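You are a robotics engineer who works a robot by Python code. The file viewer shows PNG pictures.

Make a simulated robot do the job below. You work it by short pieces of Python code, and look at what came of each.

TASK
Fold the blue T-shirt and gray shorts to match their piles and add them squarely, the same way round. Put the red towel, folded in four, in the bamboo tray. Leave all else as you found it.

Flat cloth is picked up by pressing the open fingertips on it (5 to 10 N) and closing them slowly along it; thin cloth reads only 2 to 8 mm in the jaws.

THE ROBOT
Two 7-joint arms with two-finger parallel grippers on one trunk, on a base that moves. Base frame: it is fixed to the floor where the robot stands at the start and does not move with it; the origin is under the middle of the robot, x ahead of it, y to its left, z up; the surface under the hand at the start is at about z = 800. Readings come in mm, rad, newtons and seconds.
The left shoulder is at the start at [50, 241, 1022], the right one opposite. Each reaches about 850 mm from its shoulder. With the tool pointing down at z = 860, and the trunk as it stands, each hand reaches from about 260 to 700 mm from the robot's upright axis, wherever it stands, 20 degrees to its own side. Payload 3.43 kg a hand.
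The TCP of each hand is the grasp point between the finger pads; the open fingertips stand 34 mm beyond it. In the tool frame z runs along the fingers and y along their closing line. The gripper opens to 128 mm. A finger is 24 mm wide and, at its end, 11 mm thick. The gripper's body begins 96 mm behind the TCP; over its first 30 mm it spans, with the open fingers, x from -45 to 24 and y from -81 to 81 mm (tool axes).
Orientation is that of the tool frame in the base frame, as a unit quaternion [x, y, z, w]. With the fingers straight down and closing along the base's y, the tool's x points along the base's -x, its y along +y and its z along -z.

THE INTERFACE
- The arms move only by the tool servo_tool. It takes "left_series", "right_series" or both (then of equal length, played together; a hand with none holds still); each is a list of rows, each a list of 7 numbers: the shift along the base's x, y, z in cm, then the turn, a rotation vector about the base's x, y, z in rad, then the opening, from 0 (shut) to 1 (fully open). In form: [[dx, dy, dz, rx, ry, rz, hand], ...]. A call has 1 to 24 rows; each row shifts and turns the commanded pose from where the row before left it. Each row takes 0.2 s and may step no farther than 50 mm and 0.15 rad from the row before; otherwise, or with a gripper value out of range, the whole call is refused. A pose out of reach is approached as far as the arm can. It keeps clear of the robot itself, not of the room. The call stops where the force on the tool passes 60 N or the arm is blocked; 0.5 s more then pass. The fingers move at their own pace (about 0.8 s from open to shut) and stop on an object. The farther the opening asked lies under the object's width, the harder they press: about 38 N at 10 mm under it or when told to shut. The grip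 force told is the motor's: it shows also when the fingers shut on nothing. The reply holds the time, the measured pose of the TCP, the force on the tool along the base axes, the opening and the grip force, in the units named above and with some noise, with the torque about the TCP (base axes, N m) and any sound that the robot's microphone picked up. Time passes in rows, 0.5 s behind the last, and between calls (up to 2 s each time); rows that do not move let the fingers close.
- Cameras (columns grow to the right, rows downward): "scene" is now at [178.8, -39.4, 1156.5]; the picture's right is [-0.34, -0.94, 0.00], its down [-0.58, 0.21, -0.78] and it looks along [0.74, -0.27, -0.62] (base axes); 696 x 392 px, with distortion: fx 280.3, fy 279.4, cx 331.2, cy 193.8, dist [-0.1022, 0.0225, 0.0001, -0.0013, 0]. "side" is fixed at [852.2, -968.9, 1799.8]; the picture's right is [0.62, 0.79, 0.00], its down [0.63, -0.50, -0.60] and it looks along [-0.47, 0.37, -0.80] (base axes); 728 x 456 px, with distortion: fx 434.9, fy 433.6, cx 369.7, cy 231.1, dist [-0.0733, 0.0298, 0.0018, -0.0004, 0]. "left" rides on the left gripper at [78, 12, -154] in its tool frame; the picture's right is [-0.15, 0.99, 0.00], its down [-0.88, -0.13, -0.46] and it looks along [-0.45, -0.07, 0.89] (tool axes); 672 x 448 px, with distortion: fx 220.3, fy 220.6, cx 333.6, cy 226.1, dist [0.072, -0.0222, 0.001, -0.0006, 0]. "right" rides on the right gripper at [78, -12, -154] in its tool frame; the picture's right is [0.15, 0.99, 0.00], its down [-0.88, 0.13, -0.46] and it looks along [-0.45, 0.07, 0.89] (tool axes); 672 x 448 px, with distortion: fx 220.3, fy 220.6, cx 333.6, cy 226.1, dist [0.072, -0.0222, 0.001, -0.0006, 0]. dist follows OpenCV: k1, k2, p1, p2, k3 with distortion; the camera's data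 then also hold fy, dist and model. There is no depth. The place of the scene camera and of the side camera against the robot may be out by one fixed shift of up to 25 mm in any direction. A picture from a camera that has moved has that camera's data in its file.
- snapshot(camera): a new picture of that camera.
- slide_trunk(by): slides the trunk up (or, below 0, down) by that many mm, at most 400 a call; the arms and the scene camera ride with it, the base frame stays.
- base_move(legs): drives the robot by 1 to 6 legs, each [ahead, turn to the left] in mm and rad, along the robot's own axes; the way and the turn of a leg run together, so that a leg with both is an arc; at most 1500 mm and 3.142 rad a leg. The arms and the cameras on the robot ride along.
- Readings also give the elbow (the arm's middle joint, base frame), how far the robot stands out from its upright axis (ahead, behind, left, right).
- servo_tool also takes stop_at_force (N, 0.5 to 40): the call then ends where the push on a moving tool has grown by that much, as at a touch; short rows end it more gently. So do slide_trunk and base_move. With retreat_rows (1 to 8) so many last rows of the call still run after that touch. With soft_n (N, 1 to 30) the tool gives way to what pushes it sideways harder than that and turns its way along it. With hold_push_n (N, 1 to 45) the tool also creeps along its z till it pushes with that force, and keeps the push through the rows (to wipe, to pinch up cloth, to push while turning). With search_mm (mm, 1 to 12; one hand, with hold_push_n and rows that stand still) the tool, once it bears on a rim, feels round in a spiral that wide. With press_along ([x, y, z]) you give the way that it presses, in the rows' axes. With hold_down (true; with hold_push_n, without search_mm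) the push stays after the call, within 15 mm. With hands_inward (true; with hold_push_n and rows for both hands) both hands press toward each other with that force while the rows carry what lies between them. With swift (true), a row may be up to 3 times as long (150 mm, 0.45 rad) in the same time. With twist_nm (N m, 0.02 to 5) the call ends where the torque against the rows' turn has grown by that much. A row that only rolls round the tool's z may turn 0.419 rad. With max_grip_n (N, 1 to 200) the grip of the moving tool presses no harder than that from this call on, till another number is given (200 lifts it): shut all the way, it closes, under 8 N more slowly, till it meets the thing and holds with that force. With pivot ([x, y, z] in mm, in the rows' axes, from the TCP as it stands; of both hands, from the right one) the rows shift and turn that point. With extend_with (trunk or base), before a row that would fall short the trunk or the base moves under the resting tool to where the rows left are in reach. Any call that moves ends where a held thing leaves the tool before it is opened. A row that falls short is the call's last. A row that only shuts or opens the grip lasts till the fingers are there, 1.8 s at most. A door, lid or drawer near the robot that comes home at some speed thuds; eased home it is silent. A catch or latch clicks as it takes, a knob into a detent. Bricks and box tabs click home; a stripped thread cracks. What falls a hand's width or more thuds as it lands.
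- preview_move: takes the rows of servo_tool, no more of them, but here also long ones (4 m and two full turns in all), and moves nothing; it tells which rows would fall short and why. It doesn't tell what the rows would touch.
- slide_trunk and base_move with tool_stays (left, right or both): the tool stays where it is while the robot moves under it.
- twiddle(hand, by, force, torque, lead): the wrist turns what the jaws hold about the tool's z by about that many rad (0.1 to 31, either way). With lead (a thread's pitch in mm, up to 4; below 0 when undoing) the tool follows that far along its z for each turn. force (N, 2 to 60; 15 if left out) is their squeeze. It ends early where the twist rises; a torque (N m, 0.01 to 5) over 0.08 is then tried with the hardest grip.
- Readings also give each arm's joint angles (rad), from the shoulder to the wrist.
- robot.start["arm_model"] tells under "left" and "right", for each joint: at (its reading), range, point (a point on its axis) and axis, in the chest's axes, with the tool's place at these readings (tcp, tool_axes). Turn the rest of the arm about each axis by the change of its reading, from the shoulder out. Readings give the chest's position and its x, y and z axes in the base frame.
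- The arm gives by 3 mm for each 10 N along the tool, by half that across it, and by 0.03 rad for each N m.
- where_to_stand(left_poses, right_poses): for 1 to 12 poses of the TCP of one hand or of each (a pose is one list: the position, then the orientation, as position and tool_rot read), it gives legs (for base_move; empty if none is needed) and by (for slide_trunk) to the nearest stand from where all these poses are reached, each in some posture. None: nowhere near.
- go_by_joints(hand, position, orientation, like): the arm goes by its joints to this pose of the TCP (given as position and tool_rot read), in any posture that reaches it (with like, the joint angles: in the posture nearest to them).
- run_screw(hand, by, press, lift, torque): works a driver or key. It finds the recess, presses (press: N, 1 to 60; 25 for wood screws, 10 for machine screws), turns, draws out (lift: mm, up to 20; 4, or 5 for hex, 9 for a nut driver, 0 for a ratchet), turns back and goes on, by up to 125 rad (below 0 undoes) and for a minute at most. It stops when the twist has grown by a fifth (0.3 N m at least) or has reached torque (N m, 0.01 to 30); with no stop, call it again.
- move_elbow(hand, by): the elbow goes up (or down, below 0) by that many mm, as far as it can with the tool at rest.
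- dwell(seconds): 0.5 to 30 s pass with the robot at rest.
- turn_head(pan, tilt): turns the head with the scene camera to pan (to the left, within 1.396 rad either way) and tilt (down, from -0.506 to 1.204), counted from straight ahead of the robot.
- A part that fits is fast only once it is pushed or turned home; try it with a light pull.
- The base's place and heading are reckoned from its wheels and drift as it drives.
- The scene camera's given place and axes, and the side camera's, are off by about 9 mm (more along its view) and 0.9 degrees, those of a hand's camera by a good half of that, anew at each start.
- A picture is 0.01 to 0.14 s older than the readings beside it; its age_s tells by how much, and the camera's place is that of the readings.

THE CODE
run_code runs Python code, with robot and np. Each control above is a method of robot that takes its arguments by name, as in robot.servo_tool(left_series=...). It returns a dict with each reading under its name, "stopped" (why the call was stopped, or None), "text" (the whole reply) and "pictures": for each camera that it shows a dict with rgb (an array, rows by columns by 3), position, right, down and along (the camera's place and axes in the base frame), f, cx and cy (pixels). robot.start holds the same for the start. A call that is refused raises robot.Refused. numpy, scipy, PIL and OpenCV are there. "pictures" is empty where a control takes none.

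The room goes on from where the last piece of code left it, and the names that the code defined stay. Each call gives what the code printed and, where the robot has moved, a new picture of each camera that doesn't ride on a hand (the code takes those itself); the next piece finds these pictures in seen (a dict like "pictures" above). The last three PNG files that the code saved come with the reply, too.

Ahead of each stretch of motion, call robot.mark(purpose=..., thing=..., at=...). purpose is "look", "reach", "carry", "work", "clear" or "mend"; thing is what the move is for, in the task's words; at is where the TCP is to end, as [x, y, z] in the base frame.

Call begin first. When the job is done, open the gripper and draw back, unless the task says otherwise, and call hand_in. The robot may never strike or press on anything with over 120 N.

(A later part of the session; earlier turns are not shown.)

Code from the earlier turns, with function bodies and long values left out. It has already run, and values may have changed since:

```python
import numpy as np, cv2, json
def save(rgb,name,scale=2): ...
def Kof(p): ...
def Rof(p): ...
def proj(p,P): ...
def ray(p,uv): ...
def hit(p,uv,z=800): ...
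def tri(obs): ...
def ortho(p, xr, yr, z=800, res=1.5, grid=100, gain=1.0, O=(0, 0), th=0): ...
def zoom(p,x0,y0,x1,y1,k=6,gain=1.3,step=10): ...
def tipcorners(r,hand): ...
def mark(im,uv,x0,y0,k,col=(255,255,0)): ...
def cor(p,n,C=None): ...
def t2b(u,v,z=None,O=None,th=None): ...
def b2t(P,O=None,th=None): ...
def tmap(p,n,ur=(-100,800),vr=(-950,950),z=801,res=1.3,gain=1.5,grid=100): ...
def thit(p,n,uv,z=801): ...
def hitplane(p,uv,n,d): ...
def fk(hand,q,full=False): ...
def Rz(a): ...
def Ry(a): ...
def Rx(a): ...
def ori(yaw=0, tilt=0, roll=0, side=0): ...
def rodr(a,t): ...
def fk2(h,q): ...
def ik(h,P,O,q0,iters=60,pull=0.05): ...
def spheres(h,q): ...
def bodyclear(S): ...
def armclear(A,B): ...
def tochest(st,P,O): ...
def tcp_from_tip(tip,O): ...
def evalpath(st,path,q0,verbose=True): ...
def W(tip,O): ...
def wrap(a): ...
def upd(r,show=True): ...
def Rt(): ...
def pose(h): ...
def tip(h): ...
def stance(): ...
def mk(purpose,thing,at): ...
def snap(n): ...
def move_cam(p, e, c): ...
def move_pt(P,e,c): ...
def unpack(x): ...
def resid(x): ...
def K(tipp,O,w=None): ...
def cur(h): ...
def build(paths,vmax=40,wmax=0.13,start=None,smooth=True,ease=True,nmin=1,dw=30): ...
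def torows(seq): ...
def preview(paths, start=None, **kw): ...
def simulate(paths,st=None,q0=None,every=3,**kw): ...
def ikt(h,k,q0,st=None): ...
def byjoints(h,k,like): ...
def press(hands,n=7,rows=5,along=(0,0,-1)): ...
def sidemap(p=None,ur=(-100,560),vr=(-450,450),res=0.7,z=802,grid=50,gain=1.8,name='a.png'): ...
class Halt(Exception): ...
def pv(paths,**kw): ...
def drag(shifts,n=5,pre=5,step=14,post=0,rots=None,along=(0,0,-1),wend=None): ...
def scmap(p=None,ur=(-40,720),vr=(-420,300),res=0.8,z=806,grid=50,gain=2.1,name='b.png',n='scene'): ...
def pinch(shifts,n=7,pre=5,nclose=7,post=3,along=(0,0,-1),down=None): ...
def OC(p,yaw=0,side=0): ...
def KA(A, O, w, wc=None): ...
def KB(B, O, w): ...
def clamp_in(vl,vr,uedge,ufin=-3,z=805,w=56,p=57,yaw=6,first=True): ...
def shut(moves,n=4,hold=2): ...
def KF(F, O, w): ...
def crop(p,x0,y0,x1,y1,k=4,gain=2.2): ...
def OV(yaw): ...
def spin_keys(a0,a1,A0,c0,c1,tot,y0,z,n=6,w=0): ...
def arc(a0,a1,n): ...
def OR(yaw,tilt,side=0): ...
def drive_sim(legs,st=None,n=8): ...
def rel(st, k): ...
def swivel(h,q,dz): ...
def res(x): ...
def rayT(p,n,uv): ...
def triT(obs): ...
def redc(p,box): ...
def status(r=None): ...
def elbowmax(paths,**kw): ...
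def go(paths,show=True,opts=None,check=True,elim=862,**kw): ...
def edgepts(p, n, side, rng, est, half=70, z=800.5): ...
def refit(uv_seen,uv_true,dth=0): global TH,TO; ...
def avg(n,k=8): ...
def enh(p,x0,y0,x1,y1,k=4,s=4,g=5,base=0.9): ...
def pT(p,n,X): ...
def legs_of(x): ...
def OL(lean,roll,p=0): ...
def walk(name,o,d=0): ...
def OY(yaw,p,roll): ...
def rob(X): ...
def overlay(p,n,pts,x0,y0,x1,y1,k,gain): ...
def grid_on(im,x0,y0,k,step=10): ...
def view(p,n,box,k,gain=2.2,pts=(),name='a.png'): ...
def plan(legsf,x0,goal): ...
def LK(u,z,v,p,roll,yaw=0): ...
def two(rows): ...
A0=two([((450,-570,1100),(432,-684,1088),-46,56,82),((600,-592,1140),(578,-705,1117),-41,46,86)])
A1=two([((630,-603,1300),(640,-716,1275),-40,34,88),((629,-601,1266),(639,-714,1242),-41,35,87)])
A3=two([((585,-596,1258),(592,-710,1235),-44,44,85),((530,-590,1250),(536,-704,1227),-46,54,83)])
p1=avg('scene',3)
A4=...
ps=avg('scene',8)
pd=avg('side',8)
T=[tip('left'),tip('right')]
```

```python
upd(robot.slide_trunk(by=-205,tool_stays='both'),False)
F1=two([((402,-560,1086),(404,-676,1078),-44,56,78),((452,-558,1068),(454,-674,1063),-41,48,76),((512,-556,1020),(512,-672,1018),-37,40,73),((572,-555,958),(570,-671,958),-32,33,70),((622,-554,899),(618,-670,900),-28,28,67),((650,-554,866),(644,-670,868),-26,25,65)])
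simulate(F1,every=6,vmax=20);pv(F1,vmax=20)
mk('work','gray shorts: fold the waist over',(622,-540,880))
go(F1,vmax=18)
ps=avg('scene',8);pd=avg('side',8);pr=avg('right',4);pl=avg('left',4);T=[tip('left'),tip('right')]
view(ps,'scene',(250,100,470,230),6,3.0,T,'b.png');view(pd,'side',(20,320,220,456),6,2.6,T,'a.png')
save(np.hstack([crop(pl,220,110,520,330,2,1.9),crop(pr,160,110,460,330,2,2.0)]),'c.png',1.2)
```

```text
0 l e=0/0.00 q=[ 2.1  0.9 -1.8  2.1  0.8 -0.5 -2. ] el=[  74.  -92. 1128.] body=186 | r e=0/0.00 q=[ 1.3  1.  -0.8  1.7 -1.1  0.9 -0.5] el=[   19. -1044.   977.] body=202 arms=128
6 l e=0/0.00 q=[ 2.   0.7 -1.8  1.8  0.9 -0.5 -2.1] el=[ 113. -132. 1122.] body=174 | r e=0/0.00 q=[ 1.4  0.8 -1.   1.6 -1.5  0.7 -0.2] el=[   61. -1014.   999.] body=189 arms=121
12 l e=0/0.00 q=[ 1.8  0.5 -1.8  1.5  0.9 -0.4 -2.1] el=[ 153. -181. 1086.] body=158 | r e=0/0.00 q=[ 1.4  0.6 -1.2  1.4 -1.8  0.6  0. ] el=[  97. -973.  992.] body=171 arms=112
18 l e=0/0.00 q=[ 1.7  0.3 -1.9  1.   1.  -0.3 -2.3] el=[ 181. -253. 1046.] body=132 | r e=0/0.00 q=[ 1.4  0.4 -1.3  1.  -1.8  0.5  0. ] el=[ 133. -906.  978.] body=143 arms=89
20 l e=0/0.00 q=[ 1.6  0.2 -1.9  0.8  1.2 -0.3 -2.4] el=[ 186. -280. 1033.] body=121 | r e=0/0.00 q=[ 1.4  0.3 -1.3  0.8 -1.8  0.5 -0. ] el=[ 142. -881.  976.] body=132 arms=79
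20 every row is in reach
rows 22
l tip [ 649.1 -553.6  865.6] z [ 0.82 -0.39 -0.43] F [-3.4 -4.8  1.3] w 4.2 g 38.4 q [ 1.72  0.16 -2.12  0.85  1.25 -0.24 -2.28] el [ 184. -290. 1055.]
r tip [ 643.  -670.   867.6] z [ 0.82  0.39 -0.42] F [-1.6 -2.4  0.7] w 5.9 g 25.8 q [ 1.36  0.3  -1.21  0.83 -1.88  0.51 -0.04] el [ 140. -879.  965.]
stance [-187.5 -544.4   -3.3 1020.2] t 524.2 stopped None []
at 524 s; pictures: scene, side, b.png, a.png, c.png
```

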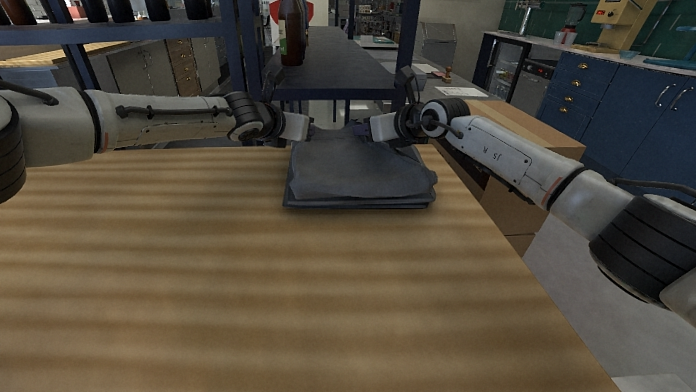

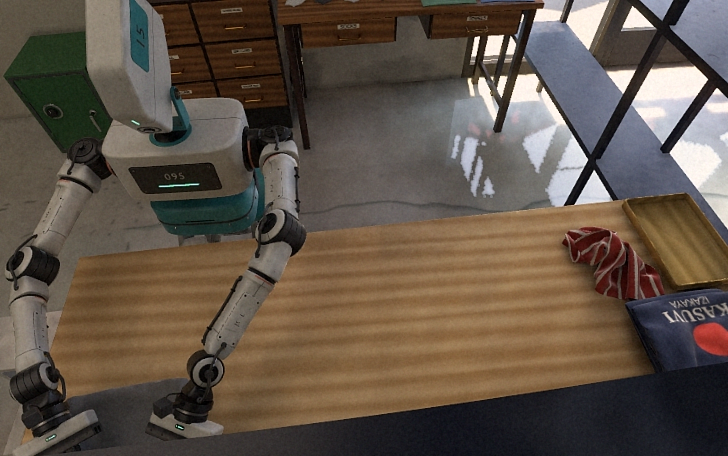

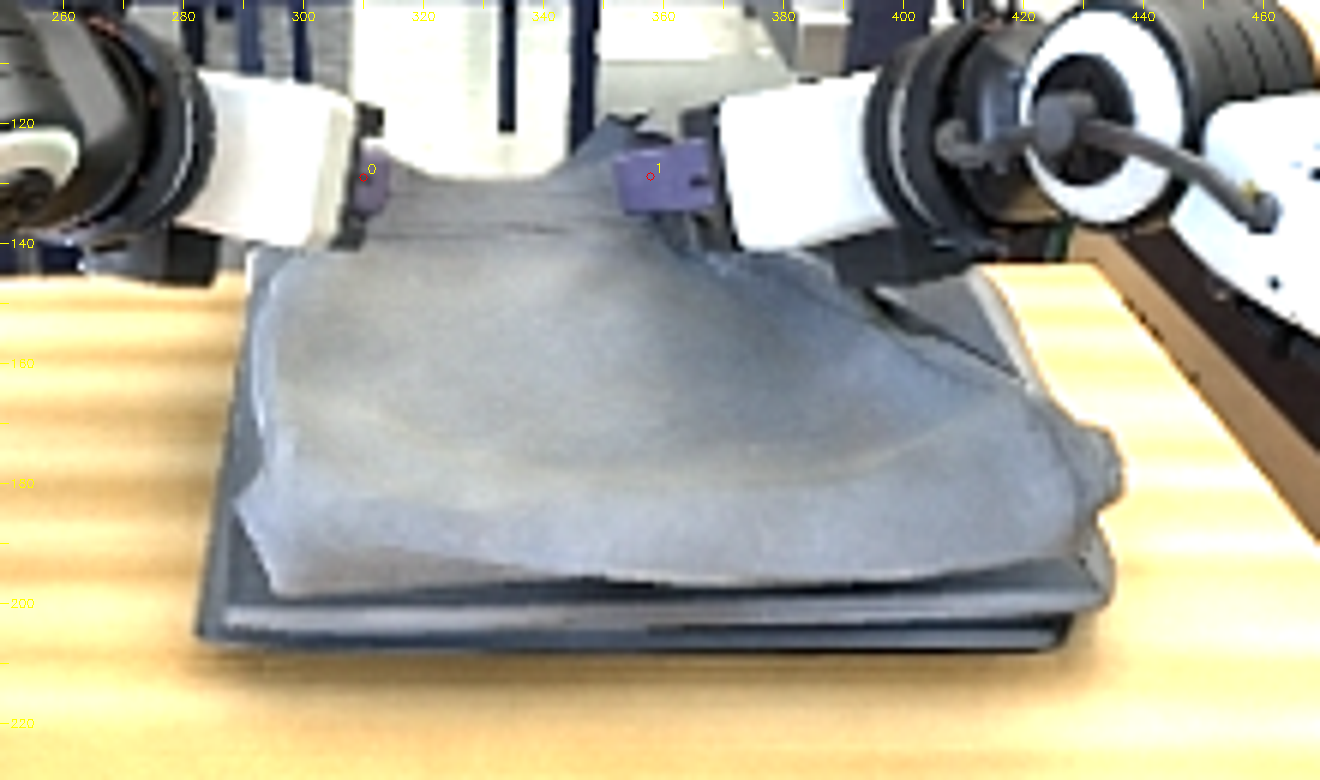

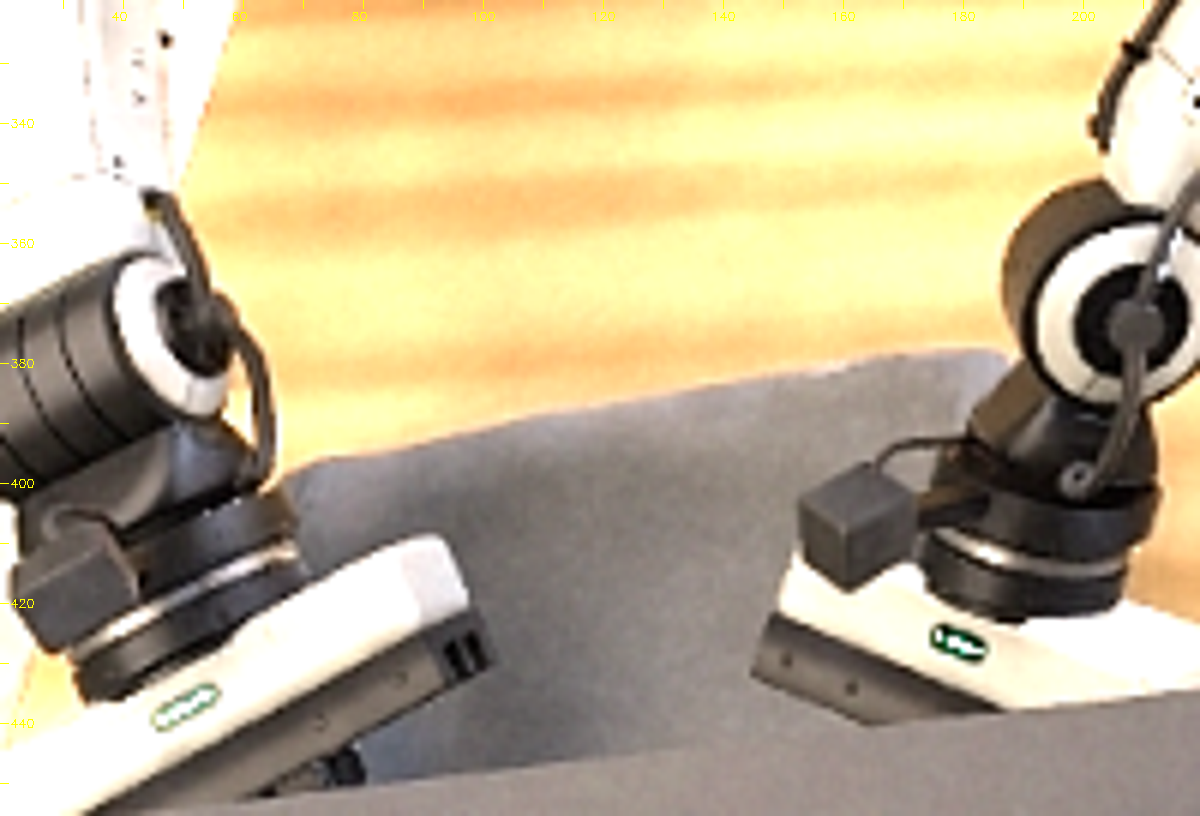

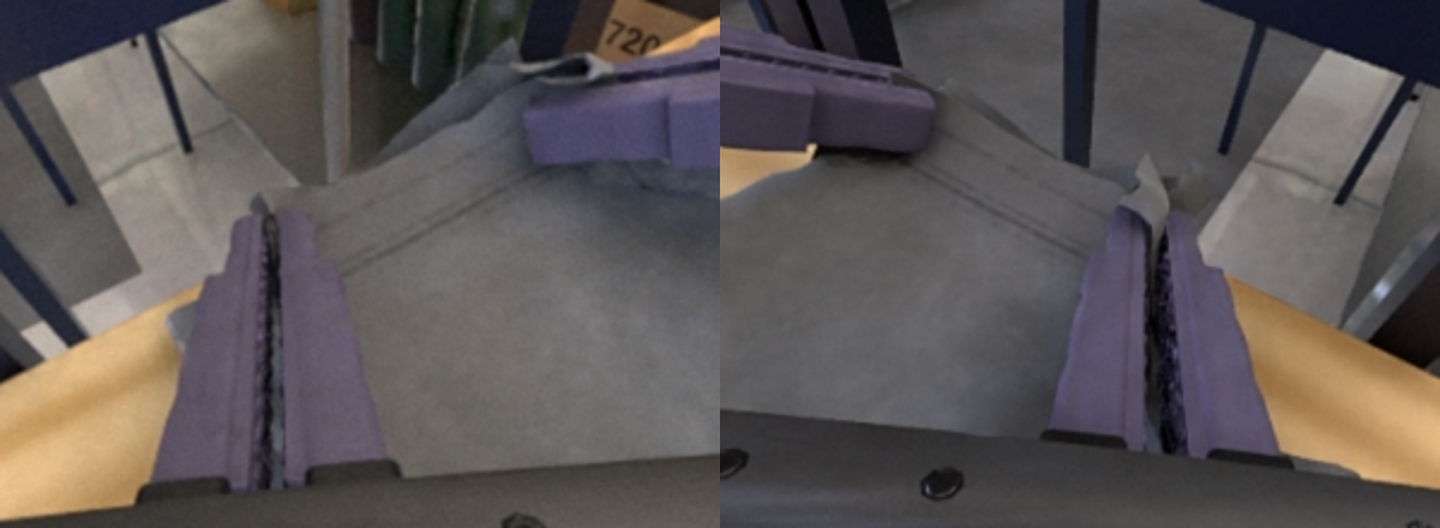

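```python
OLf=OR(-26,64,0);ORf=OR(25,64,0)
Rl={'left':[K((649,-554,854),OLf,0),K((653,-540,853),OLf,36),K((652,-508,856),OLf,44),K((625,-490,900),OR(-24,60,0),44),K((540,-490,950),OR(-20,50,0),44)],
    'right':[K((643,-670,855),ORf,0),K((647,-684,854),ORf,36),K((646,-716,857),ORf,44),K((620,-734,900),OR(24,60,0),44),K((540,-760,950),OR(20,50,0),44)]}
pv(Rl,vmax=16,dw=12)
mk('clear','gray shorts',(515,-481,972))
go(Rl,vmax=18,dw=12)
ps=avg('scene',8);pd=avg('side',8);pr=avg('right',6);pl=avg('left',6);T=[tip('left'),tip('right')]
view(ps,'scene',(250,100,470,230),6,3.0,T,'b.png')
save(np.clip(pl['rgb']*1.7,0,255),'a.png',1.6);save(np.clip(pr['rgb']*1.9,0,255),'c.png',1.6)
```

```text
17 every row is in reach
rows 16
l tip [ 540.5 -489.8  949.9] z [ 0.72 -0.26 -0.64] F [-0.5 -4.4 -1.3] w 42.3 g 0.0 q [ 2.13  0.42 -2.12  1.4   1.51 -0.68 -2.31] el [ 134. -209. 1163.]
r tip [ 541.  -760.7  950.1] z [ 0.72  0.26 -0.64] F [-0.7 -0.2 -0.3] w 42.3 g 0.0 q [ 1.6   0.65 -1.28  1.3  -1.86  1.03  0.28] el [  97. -973. 1033.]
stance [-187.5 -544.4   -3.3 1018.8] t 527.9 stopped None []
at 528 s; pictures: scene, side, b.png, a.png, c.png
```

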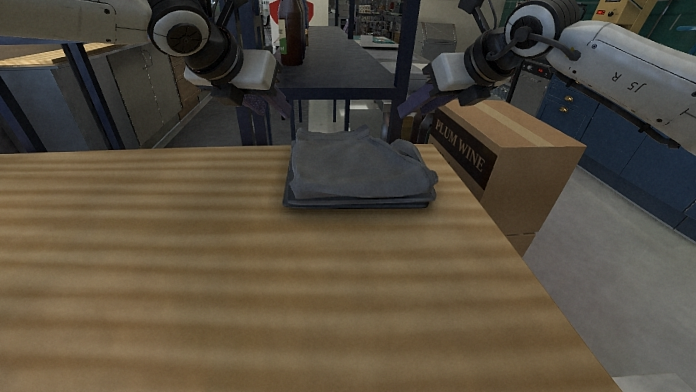

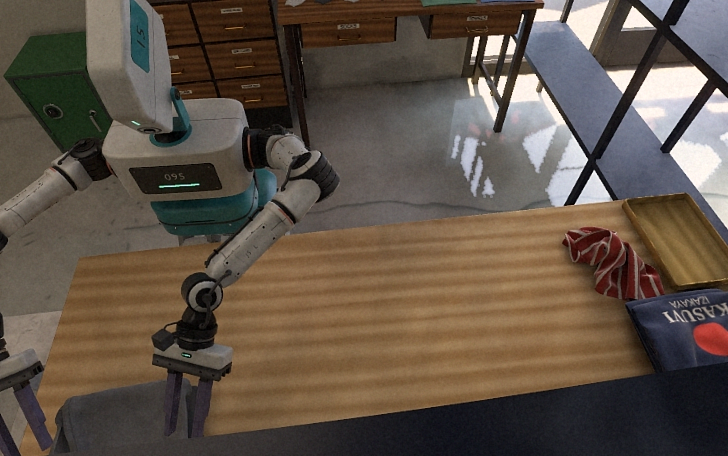

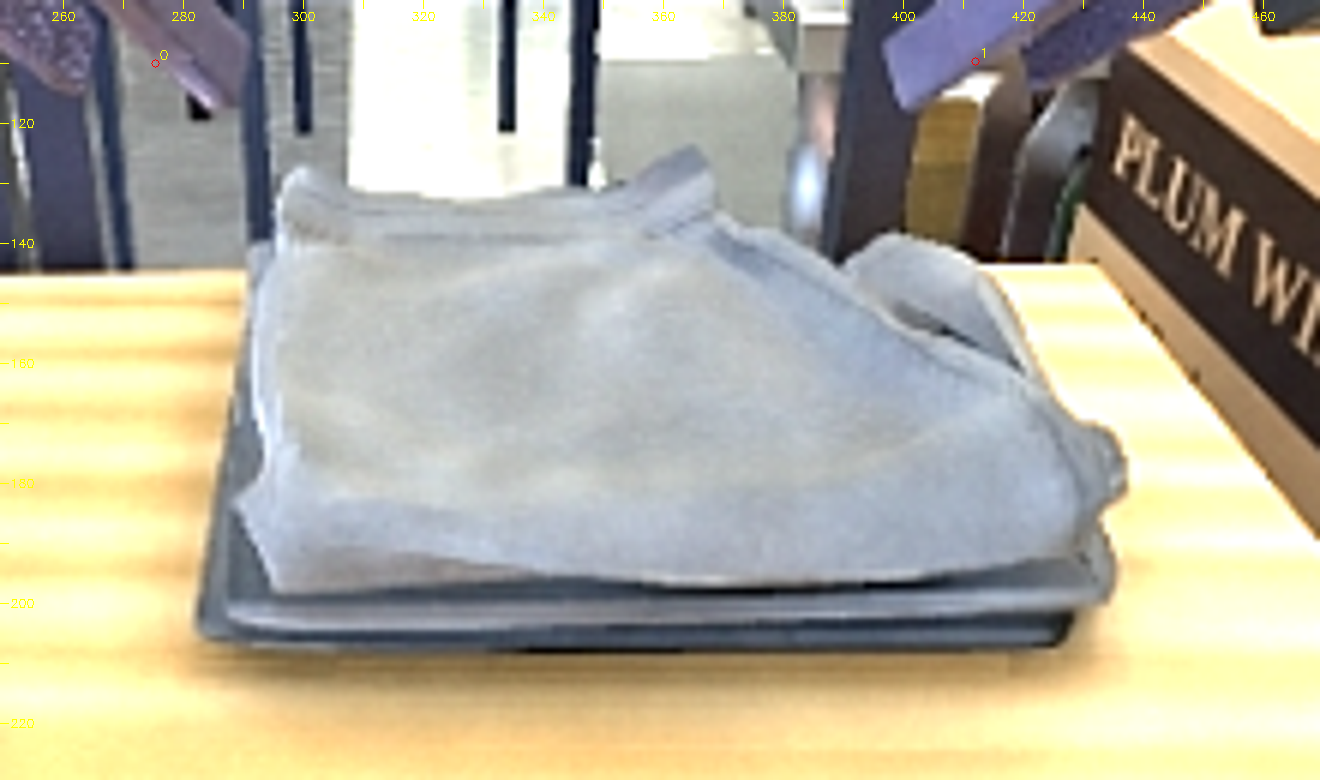

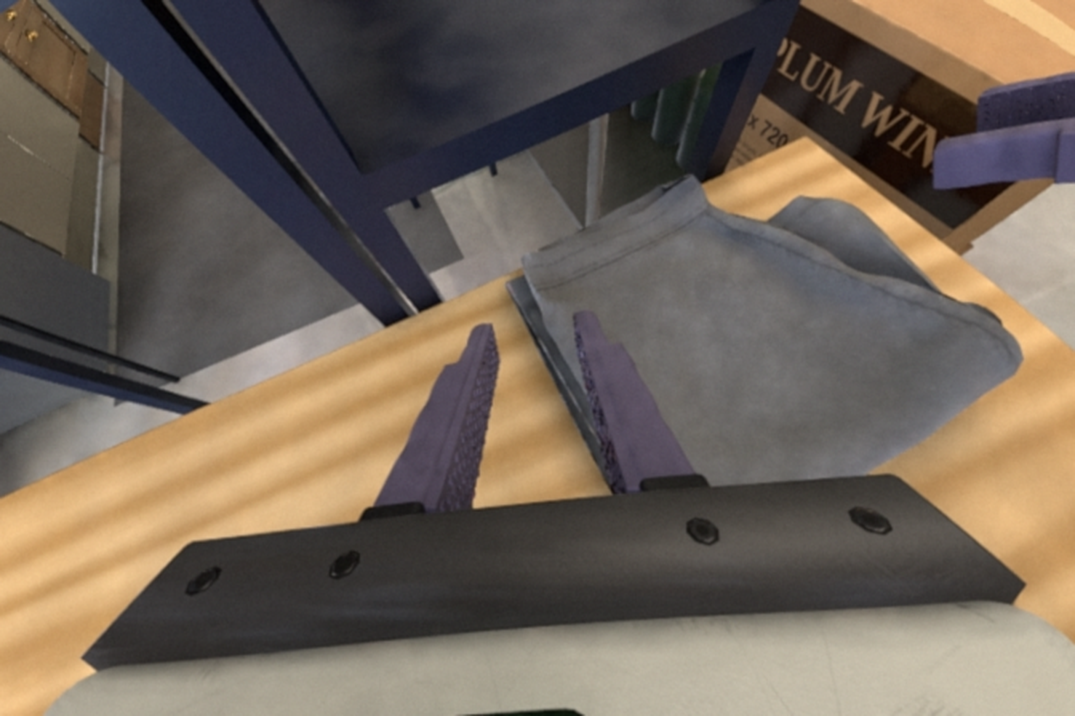

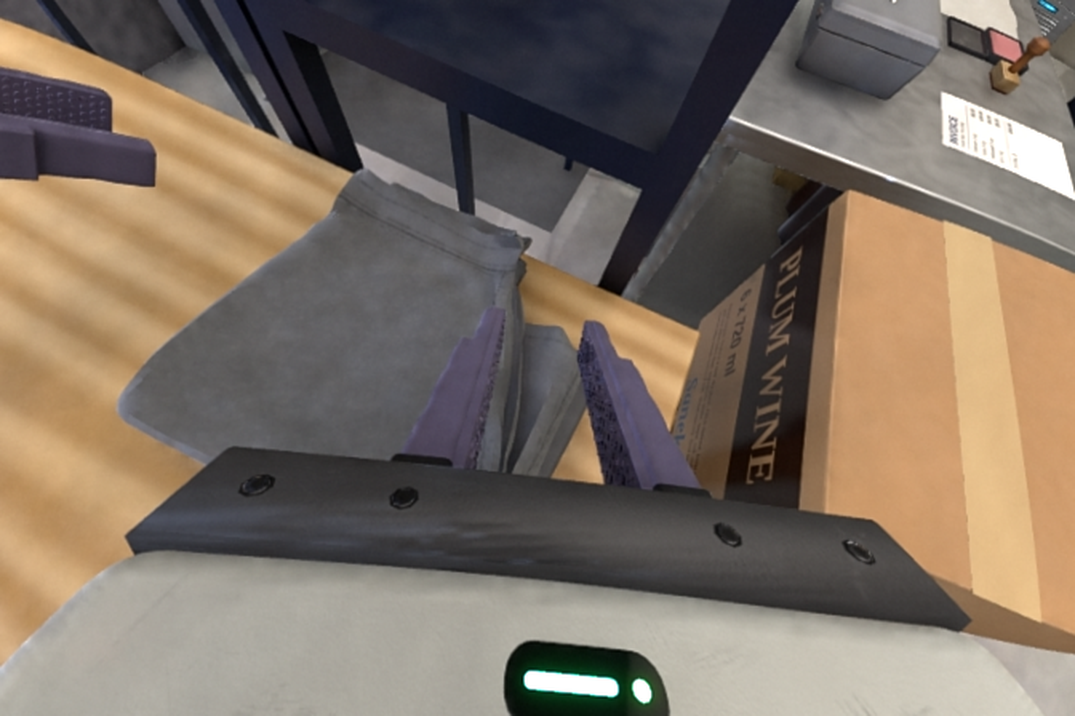

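```python
f=lambda a:(a[0]/1.6,a[1]/1.6)
print('waist L',triT([(pl,'left',f((524,258))),(pr,'right',f((362,170))),(ps,'scene',(299,128))]))
print('waist R',triT([(pl,'left',f((691,176))),(pr,'right',f((518,236))),(ps,'scene',(365,124))]))
print('band seam R',triT([(pl,'left',f((709,205))),(pr,'right',f((518,268))),(ps,'scene',(368,134))]))
print('hem a',triT([(pl,'left',f((803,197))),(ps,'scene',(398,139))]),'hem b',triT([(pl,'left',f((850,205))),(ps,'scene',(411,143)),(pr,'right',f((562,330)))]))
print('near L',triT([(pr,'right',f((119,405))),(ps,'scene',(290,184))]))
print('near R',triT([(pl,'left',f((1020,355))),(ps,'scene',(428,176))]))
view(pl,'left',(440,90,660,260),5,2.0,(),'a.png');view(pr,'right',(290,120,400,305),6,2.2,(),'c.png')
a=tmap(pl,'left',(360,740),(-860,-460),z=850,res=0.6,gain=1.7,grid=25);b=tmap(pr,'right',(360,740),(-860,-460),z=850,res=0.6,gain=1.9,grid=25)
save(np.hstack([a,b]),'b.png',1)
```

```text
waist L (array([ 662.5, -525.9,  861.8]), [0.8, 0.8, 0.0])
waist R (array([ 659.1, -691.1,  873.1]), [1.9, 1.9, 1.8])
band seam R (array([ 638.2, -699.7,  855.2]), [4.6, 4.7, 4.7])
hem a (array([ 593.8, -759. ,  863. ]), [1.7, 1.7]) hem b (array([ 574.6, -774.7,  870.8]), [8.8, 11.8, 19.2])
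near L (array([ 406.3, -523.4,  862.5]), [3.1, 3.1])
near R (array([ 418.9, -769. ,  870. ]), [1.2, 1.2])
at 528 s; pictures: a.png, c.png, b.png
```

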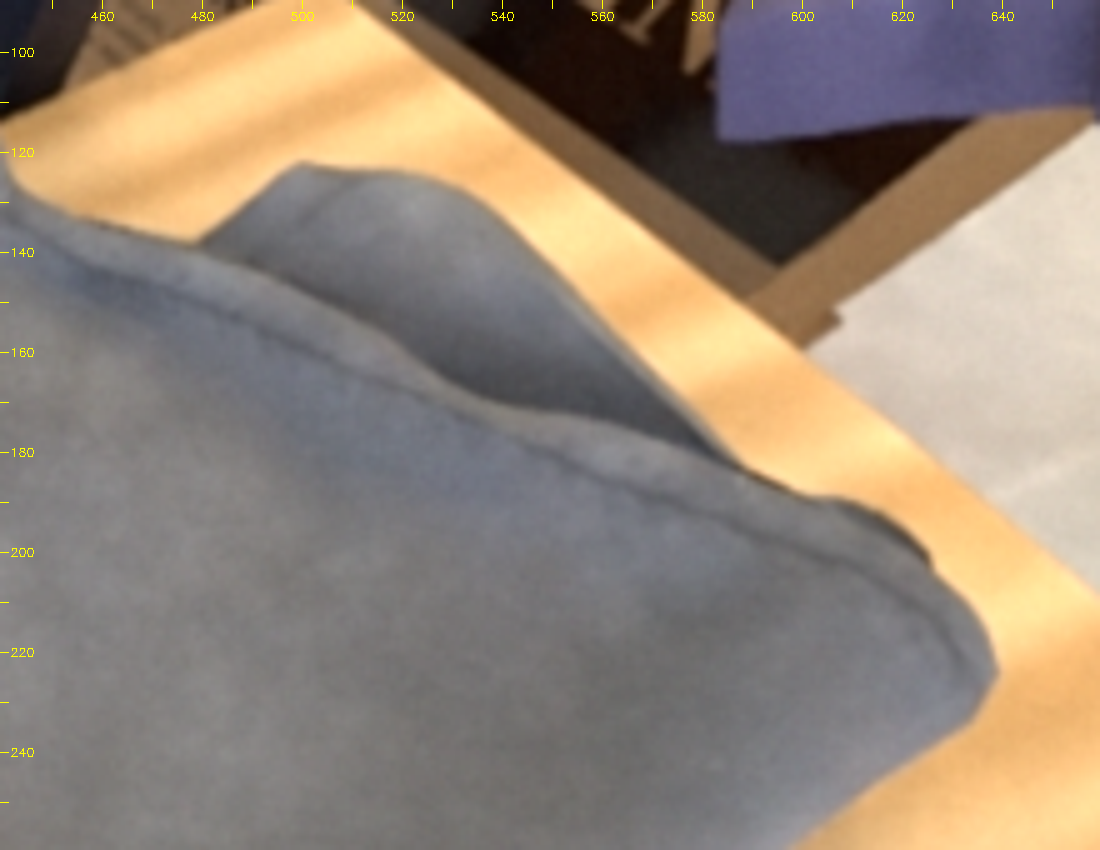

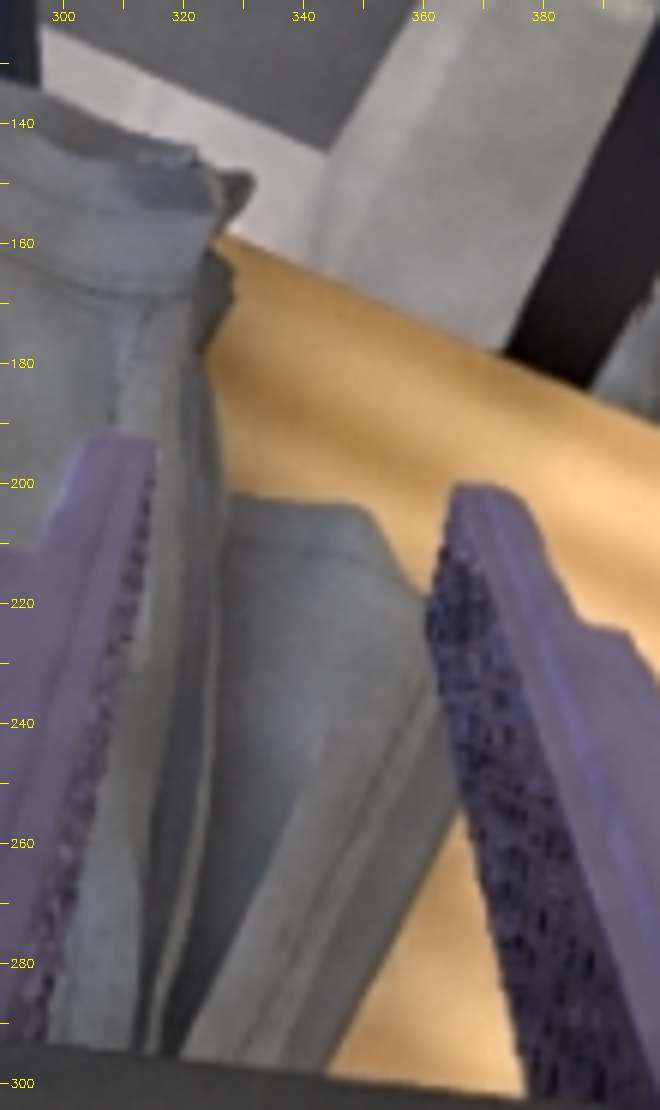

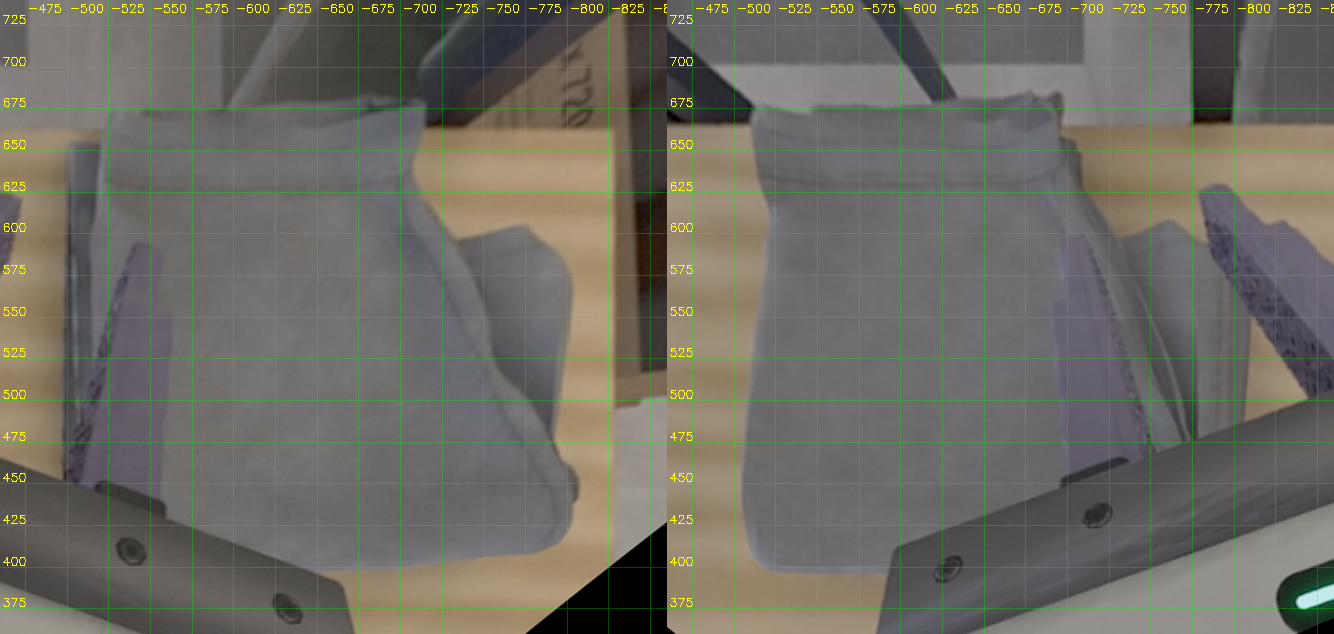

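```python
PL=OR(-12,55,0);PR=OR(12,55,0)
mk('work','gray shorts: pat the fold flat',(403,-570,866))
go({'left':[K((455,-560,905),PL,66),K((429,-575,880),PL,66),K((429,-575,851),PL,66)],'right':[K((460,-738,905),PR,66),K((433,-730,880),PR,66),K((433,-730,851),PR,66)]},vmax=22)
press(['left','right'],n=15,rows=6)
go({'left':[K((429,-575,892),PL,66)],'right':[K((433,-730,892),PR,66)]},vmax=25,show=False)
ps=avg('scene',8);pr=avg('right',6);pl=avg('left',6);T=[tip('left'),tip('right')]
view(ps,'scene',(250,100,470,230),6,3.0,T,'b.png')
save(np.clip(pl['rgb']*1.7,0,255),'a.png',1.6);save(np.clip(pr['rgb']*1.9,0,255),'c.png',1.6)
```

```text
rows 10
l tip [ 428.8 -575.1  851.9] z [ 0.8  -0.18 -0.57] F [-0.6 -3.4  3.1] w 64.8 g 0.0 q [ 2.09  0.2  -2.19  1.83  0.84 -0.96 -1.25] el [ 151. -277. 1160.]
r tip [ 432.1 -728.6  853.5] z [ 0.8   0.17 -0.57] F [-0.2 -1.   5.2] w 64.8 g 0.1 q [ 1.38  0.87 -1.38  1.98 -2.44  1.05  1.02] el [   47. -1023.   982.]
stance [-187.5 -544.4   -3.3 1018.3] t 530.3 stopped None []
l tip [ 428.7 -575.2  848.7] z [ 0.81 -0.17 -0.56] F [-1.2 -2.2 14.2] w 64.8 g 0.2 q [ 2.07  0.19 -2.2   1.83  0.79 -0.98 -1.23] el [ 153. -279. 1155.]
r tip [ 431.2 -728.   849.2] z [ 0.81  0.18 -0.56] F [-2.8 -1.3 12.5] w 65.1 g 0.6 q [ 1.36  0.87 -1.38  1.98 -2.47  1.03  1.03] el [   46. -1024.   977.]
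stance [-187.5 -544.4   -3.3 1018.3] t 531.8 stopped None []
at 533 s; pictures: scene, side, b.png, a.png, c.png
```

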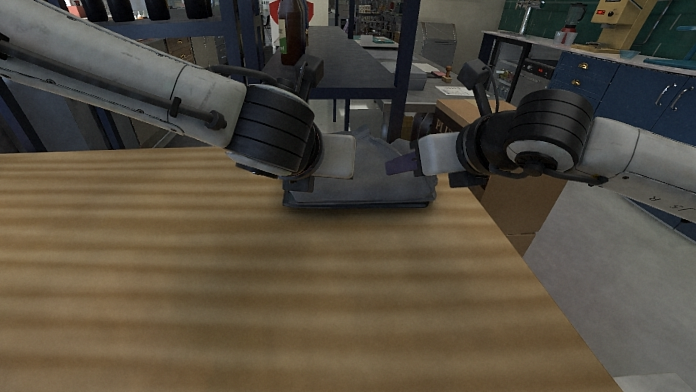

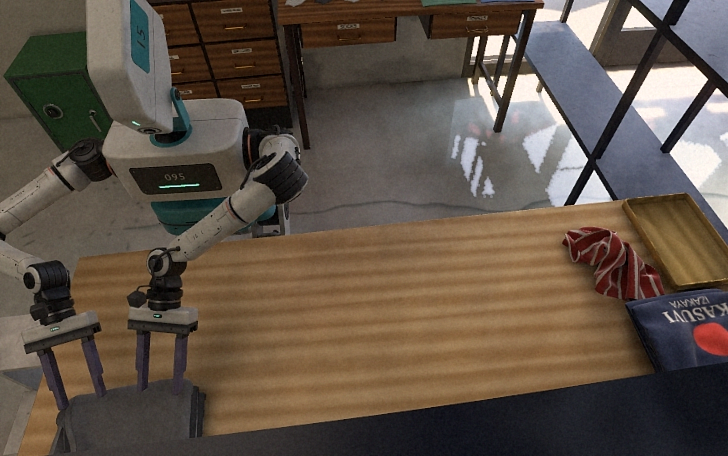

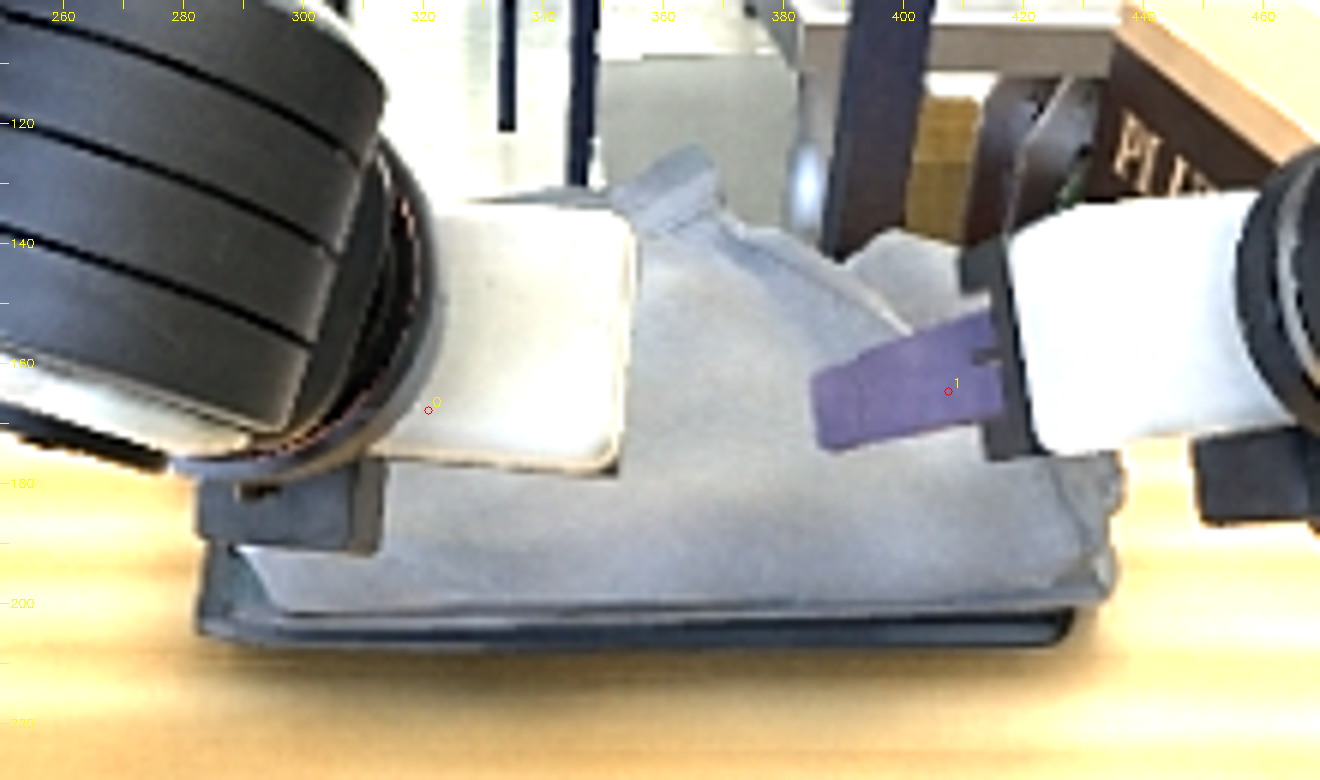

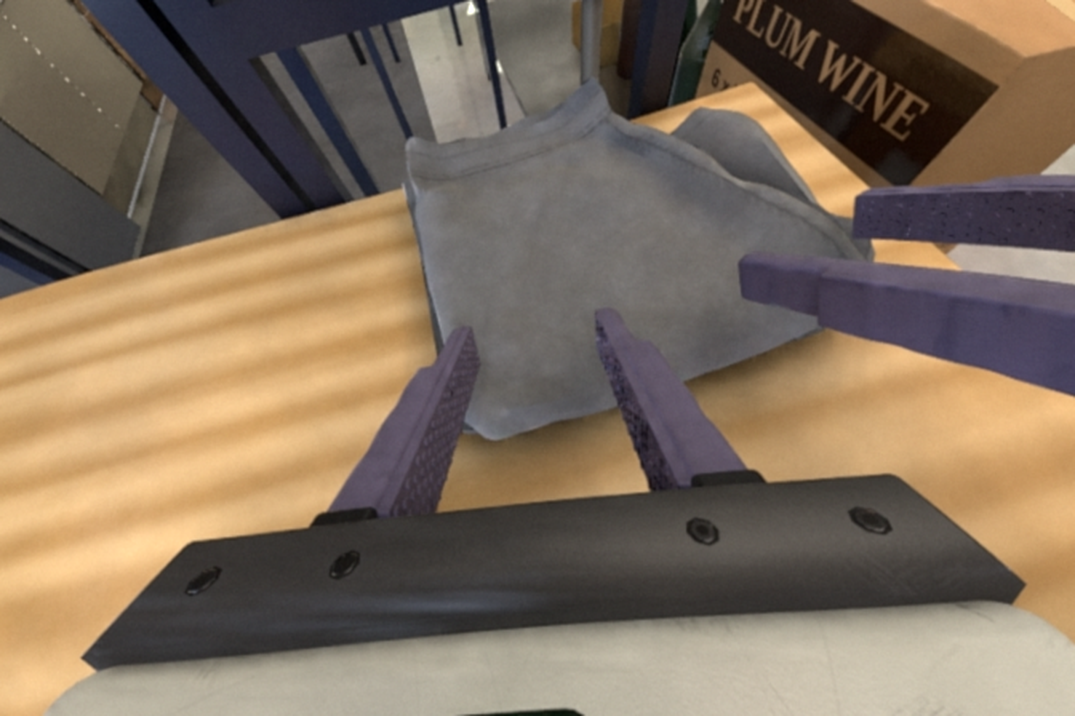

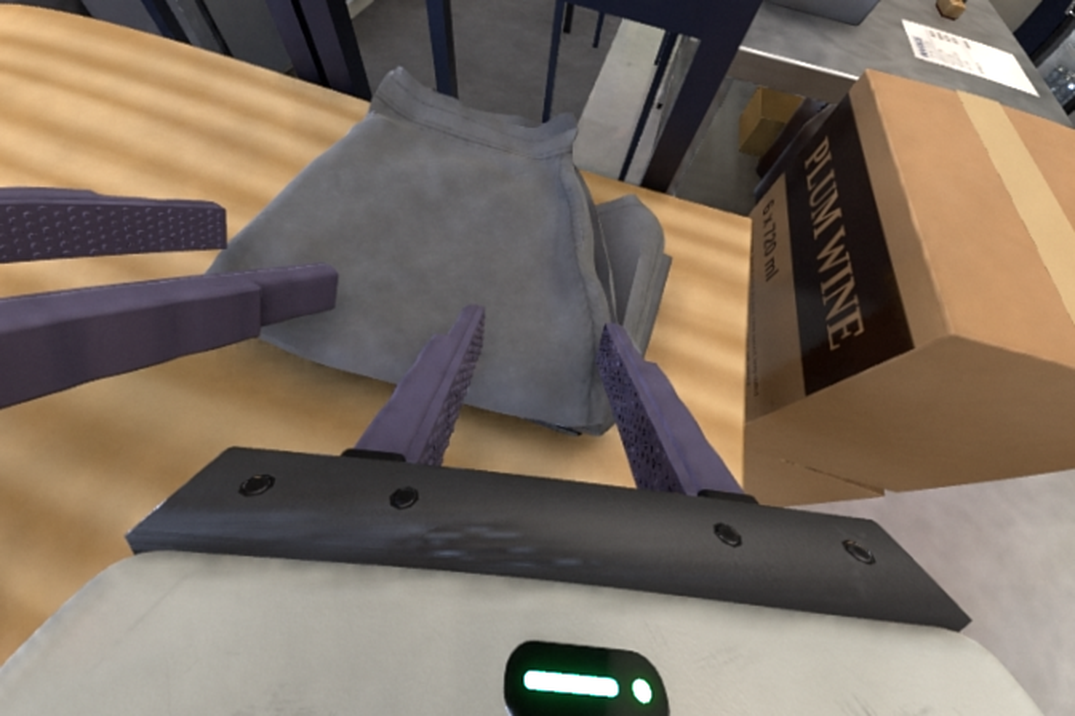

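```python
PL=OR(-18,58,0);PR=OR(10,58,0)
mk('work','gray shorts: pat the corners flat',(560,-768,858))
go({'left':[K((500,-556,900),PL,44),K((545,-548,880),PL,30),K((548,-548,846),PL,30)],'right':[K((530,-755,905),PR,44),K((583,-766,890),PR,26),K((586,-766,838),PR,26)]},vmax=22,show=False)
press(['left','right'],n=12,rows=5)
PL2=OR(-26,64,0);PR2=OR(24,64,0)
go({'left':[K((552,-548,886),PL,30),K((615,-542,900),PL2,20),K((657,-536,885),PL2,16),K((657,-536,836),PL2,16)],'right':[K((586,-762,888),PR,26),K((620,-720,905),PR2,20),K((657,-684,893),PR2,16),K((657,-684,836),PR2,16)]},vmax=22,show=False)
press(['left','right'],n=10,rows=5)
mk('clear','gray shorts',(440,-500,1010))
go({'left':[K((652,-534,880),PL2,20),K((580,-520,950),OR(-20,50,0),40),K((470,-505,985),OR(-12,32,0),50)],'right':[K((652,-686,880),PR2,20),K((580,-715,950),OR(18,50,0),40),K((470,-760,985),OR(10,32,0),50)]},vmax=32,show=False)
ps=avg('scene',8);pr=avg('right',6);pl=avg('left',6);T=[tip('left'),tip('right')]
view(ps,'scene',(250,100,470,230),6,3.0,T,'b.png')
save(np.clip(pl['rgb']*1.7,0,255),'a.png',1.6);save(np.clip(pr['rgb']*1.9,0,255),'c.png',1.6)
```

```text
l tip [ 547.6 -547.9  849.4] z [ 0.82 -0.26 -0.51] F [-1.4 -1.8 11.5] w 29.7 g 0.1 q [ 1.88  0.3  -2.14  1.44  0.76 -0.65 -1.6 ] el [ 170. -248. 1099.]
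r tip [ 586.  -765.6  846.5] z [ 0.85  0.15 -0.51] F [-0.8 -3.3 12.1] w 25.5 g 0.1 q [ 1.37  0.6  -1.35  1.28 -2.33  0.72  0.68] el [ 102. -961.  970.]
stance [-187.5 -544.4   -3.3 1018.2] t 536.5 stopped None []
l tip [ 658.7 -536.   847.3] z [ 0.81 -0.4  -0.43] F [ 0.2 -2.5 10.6] w 15.4 g 0.1 q [ 1.64  0.17 -2.05  0.75  1.52 -0.22 -2.66] el [ 186. -288. 1031.]
r tip [ 657.  -682.5  848.1] z [ 0.82  0.36 -0.44] F [-0.2 -1.2 11.4] w 15.7 g 0.1 q [ 1.37  0.23 -1.23  0.65 -1.74  0.48 -0.2 ] el [ 146. -858.  965.]
stance [-187.5 -544.4   -3.3 1018. ] t 541.1 stopped None []
at 544 s; pictures: scene, side, b.png, a.png, c.png
```

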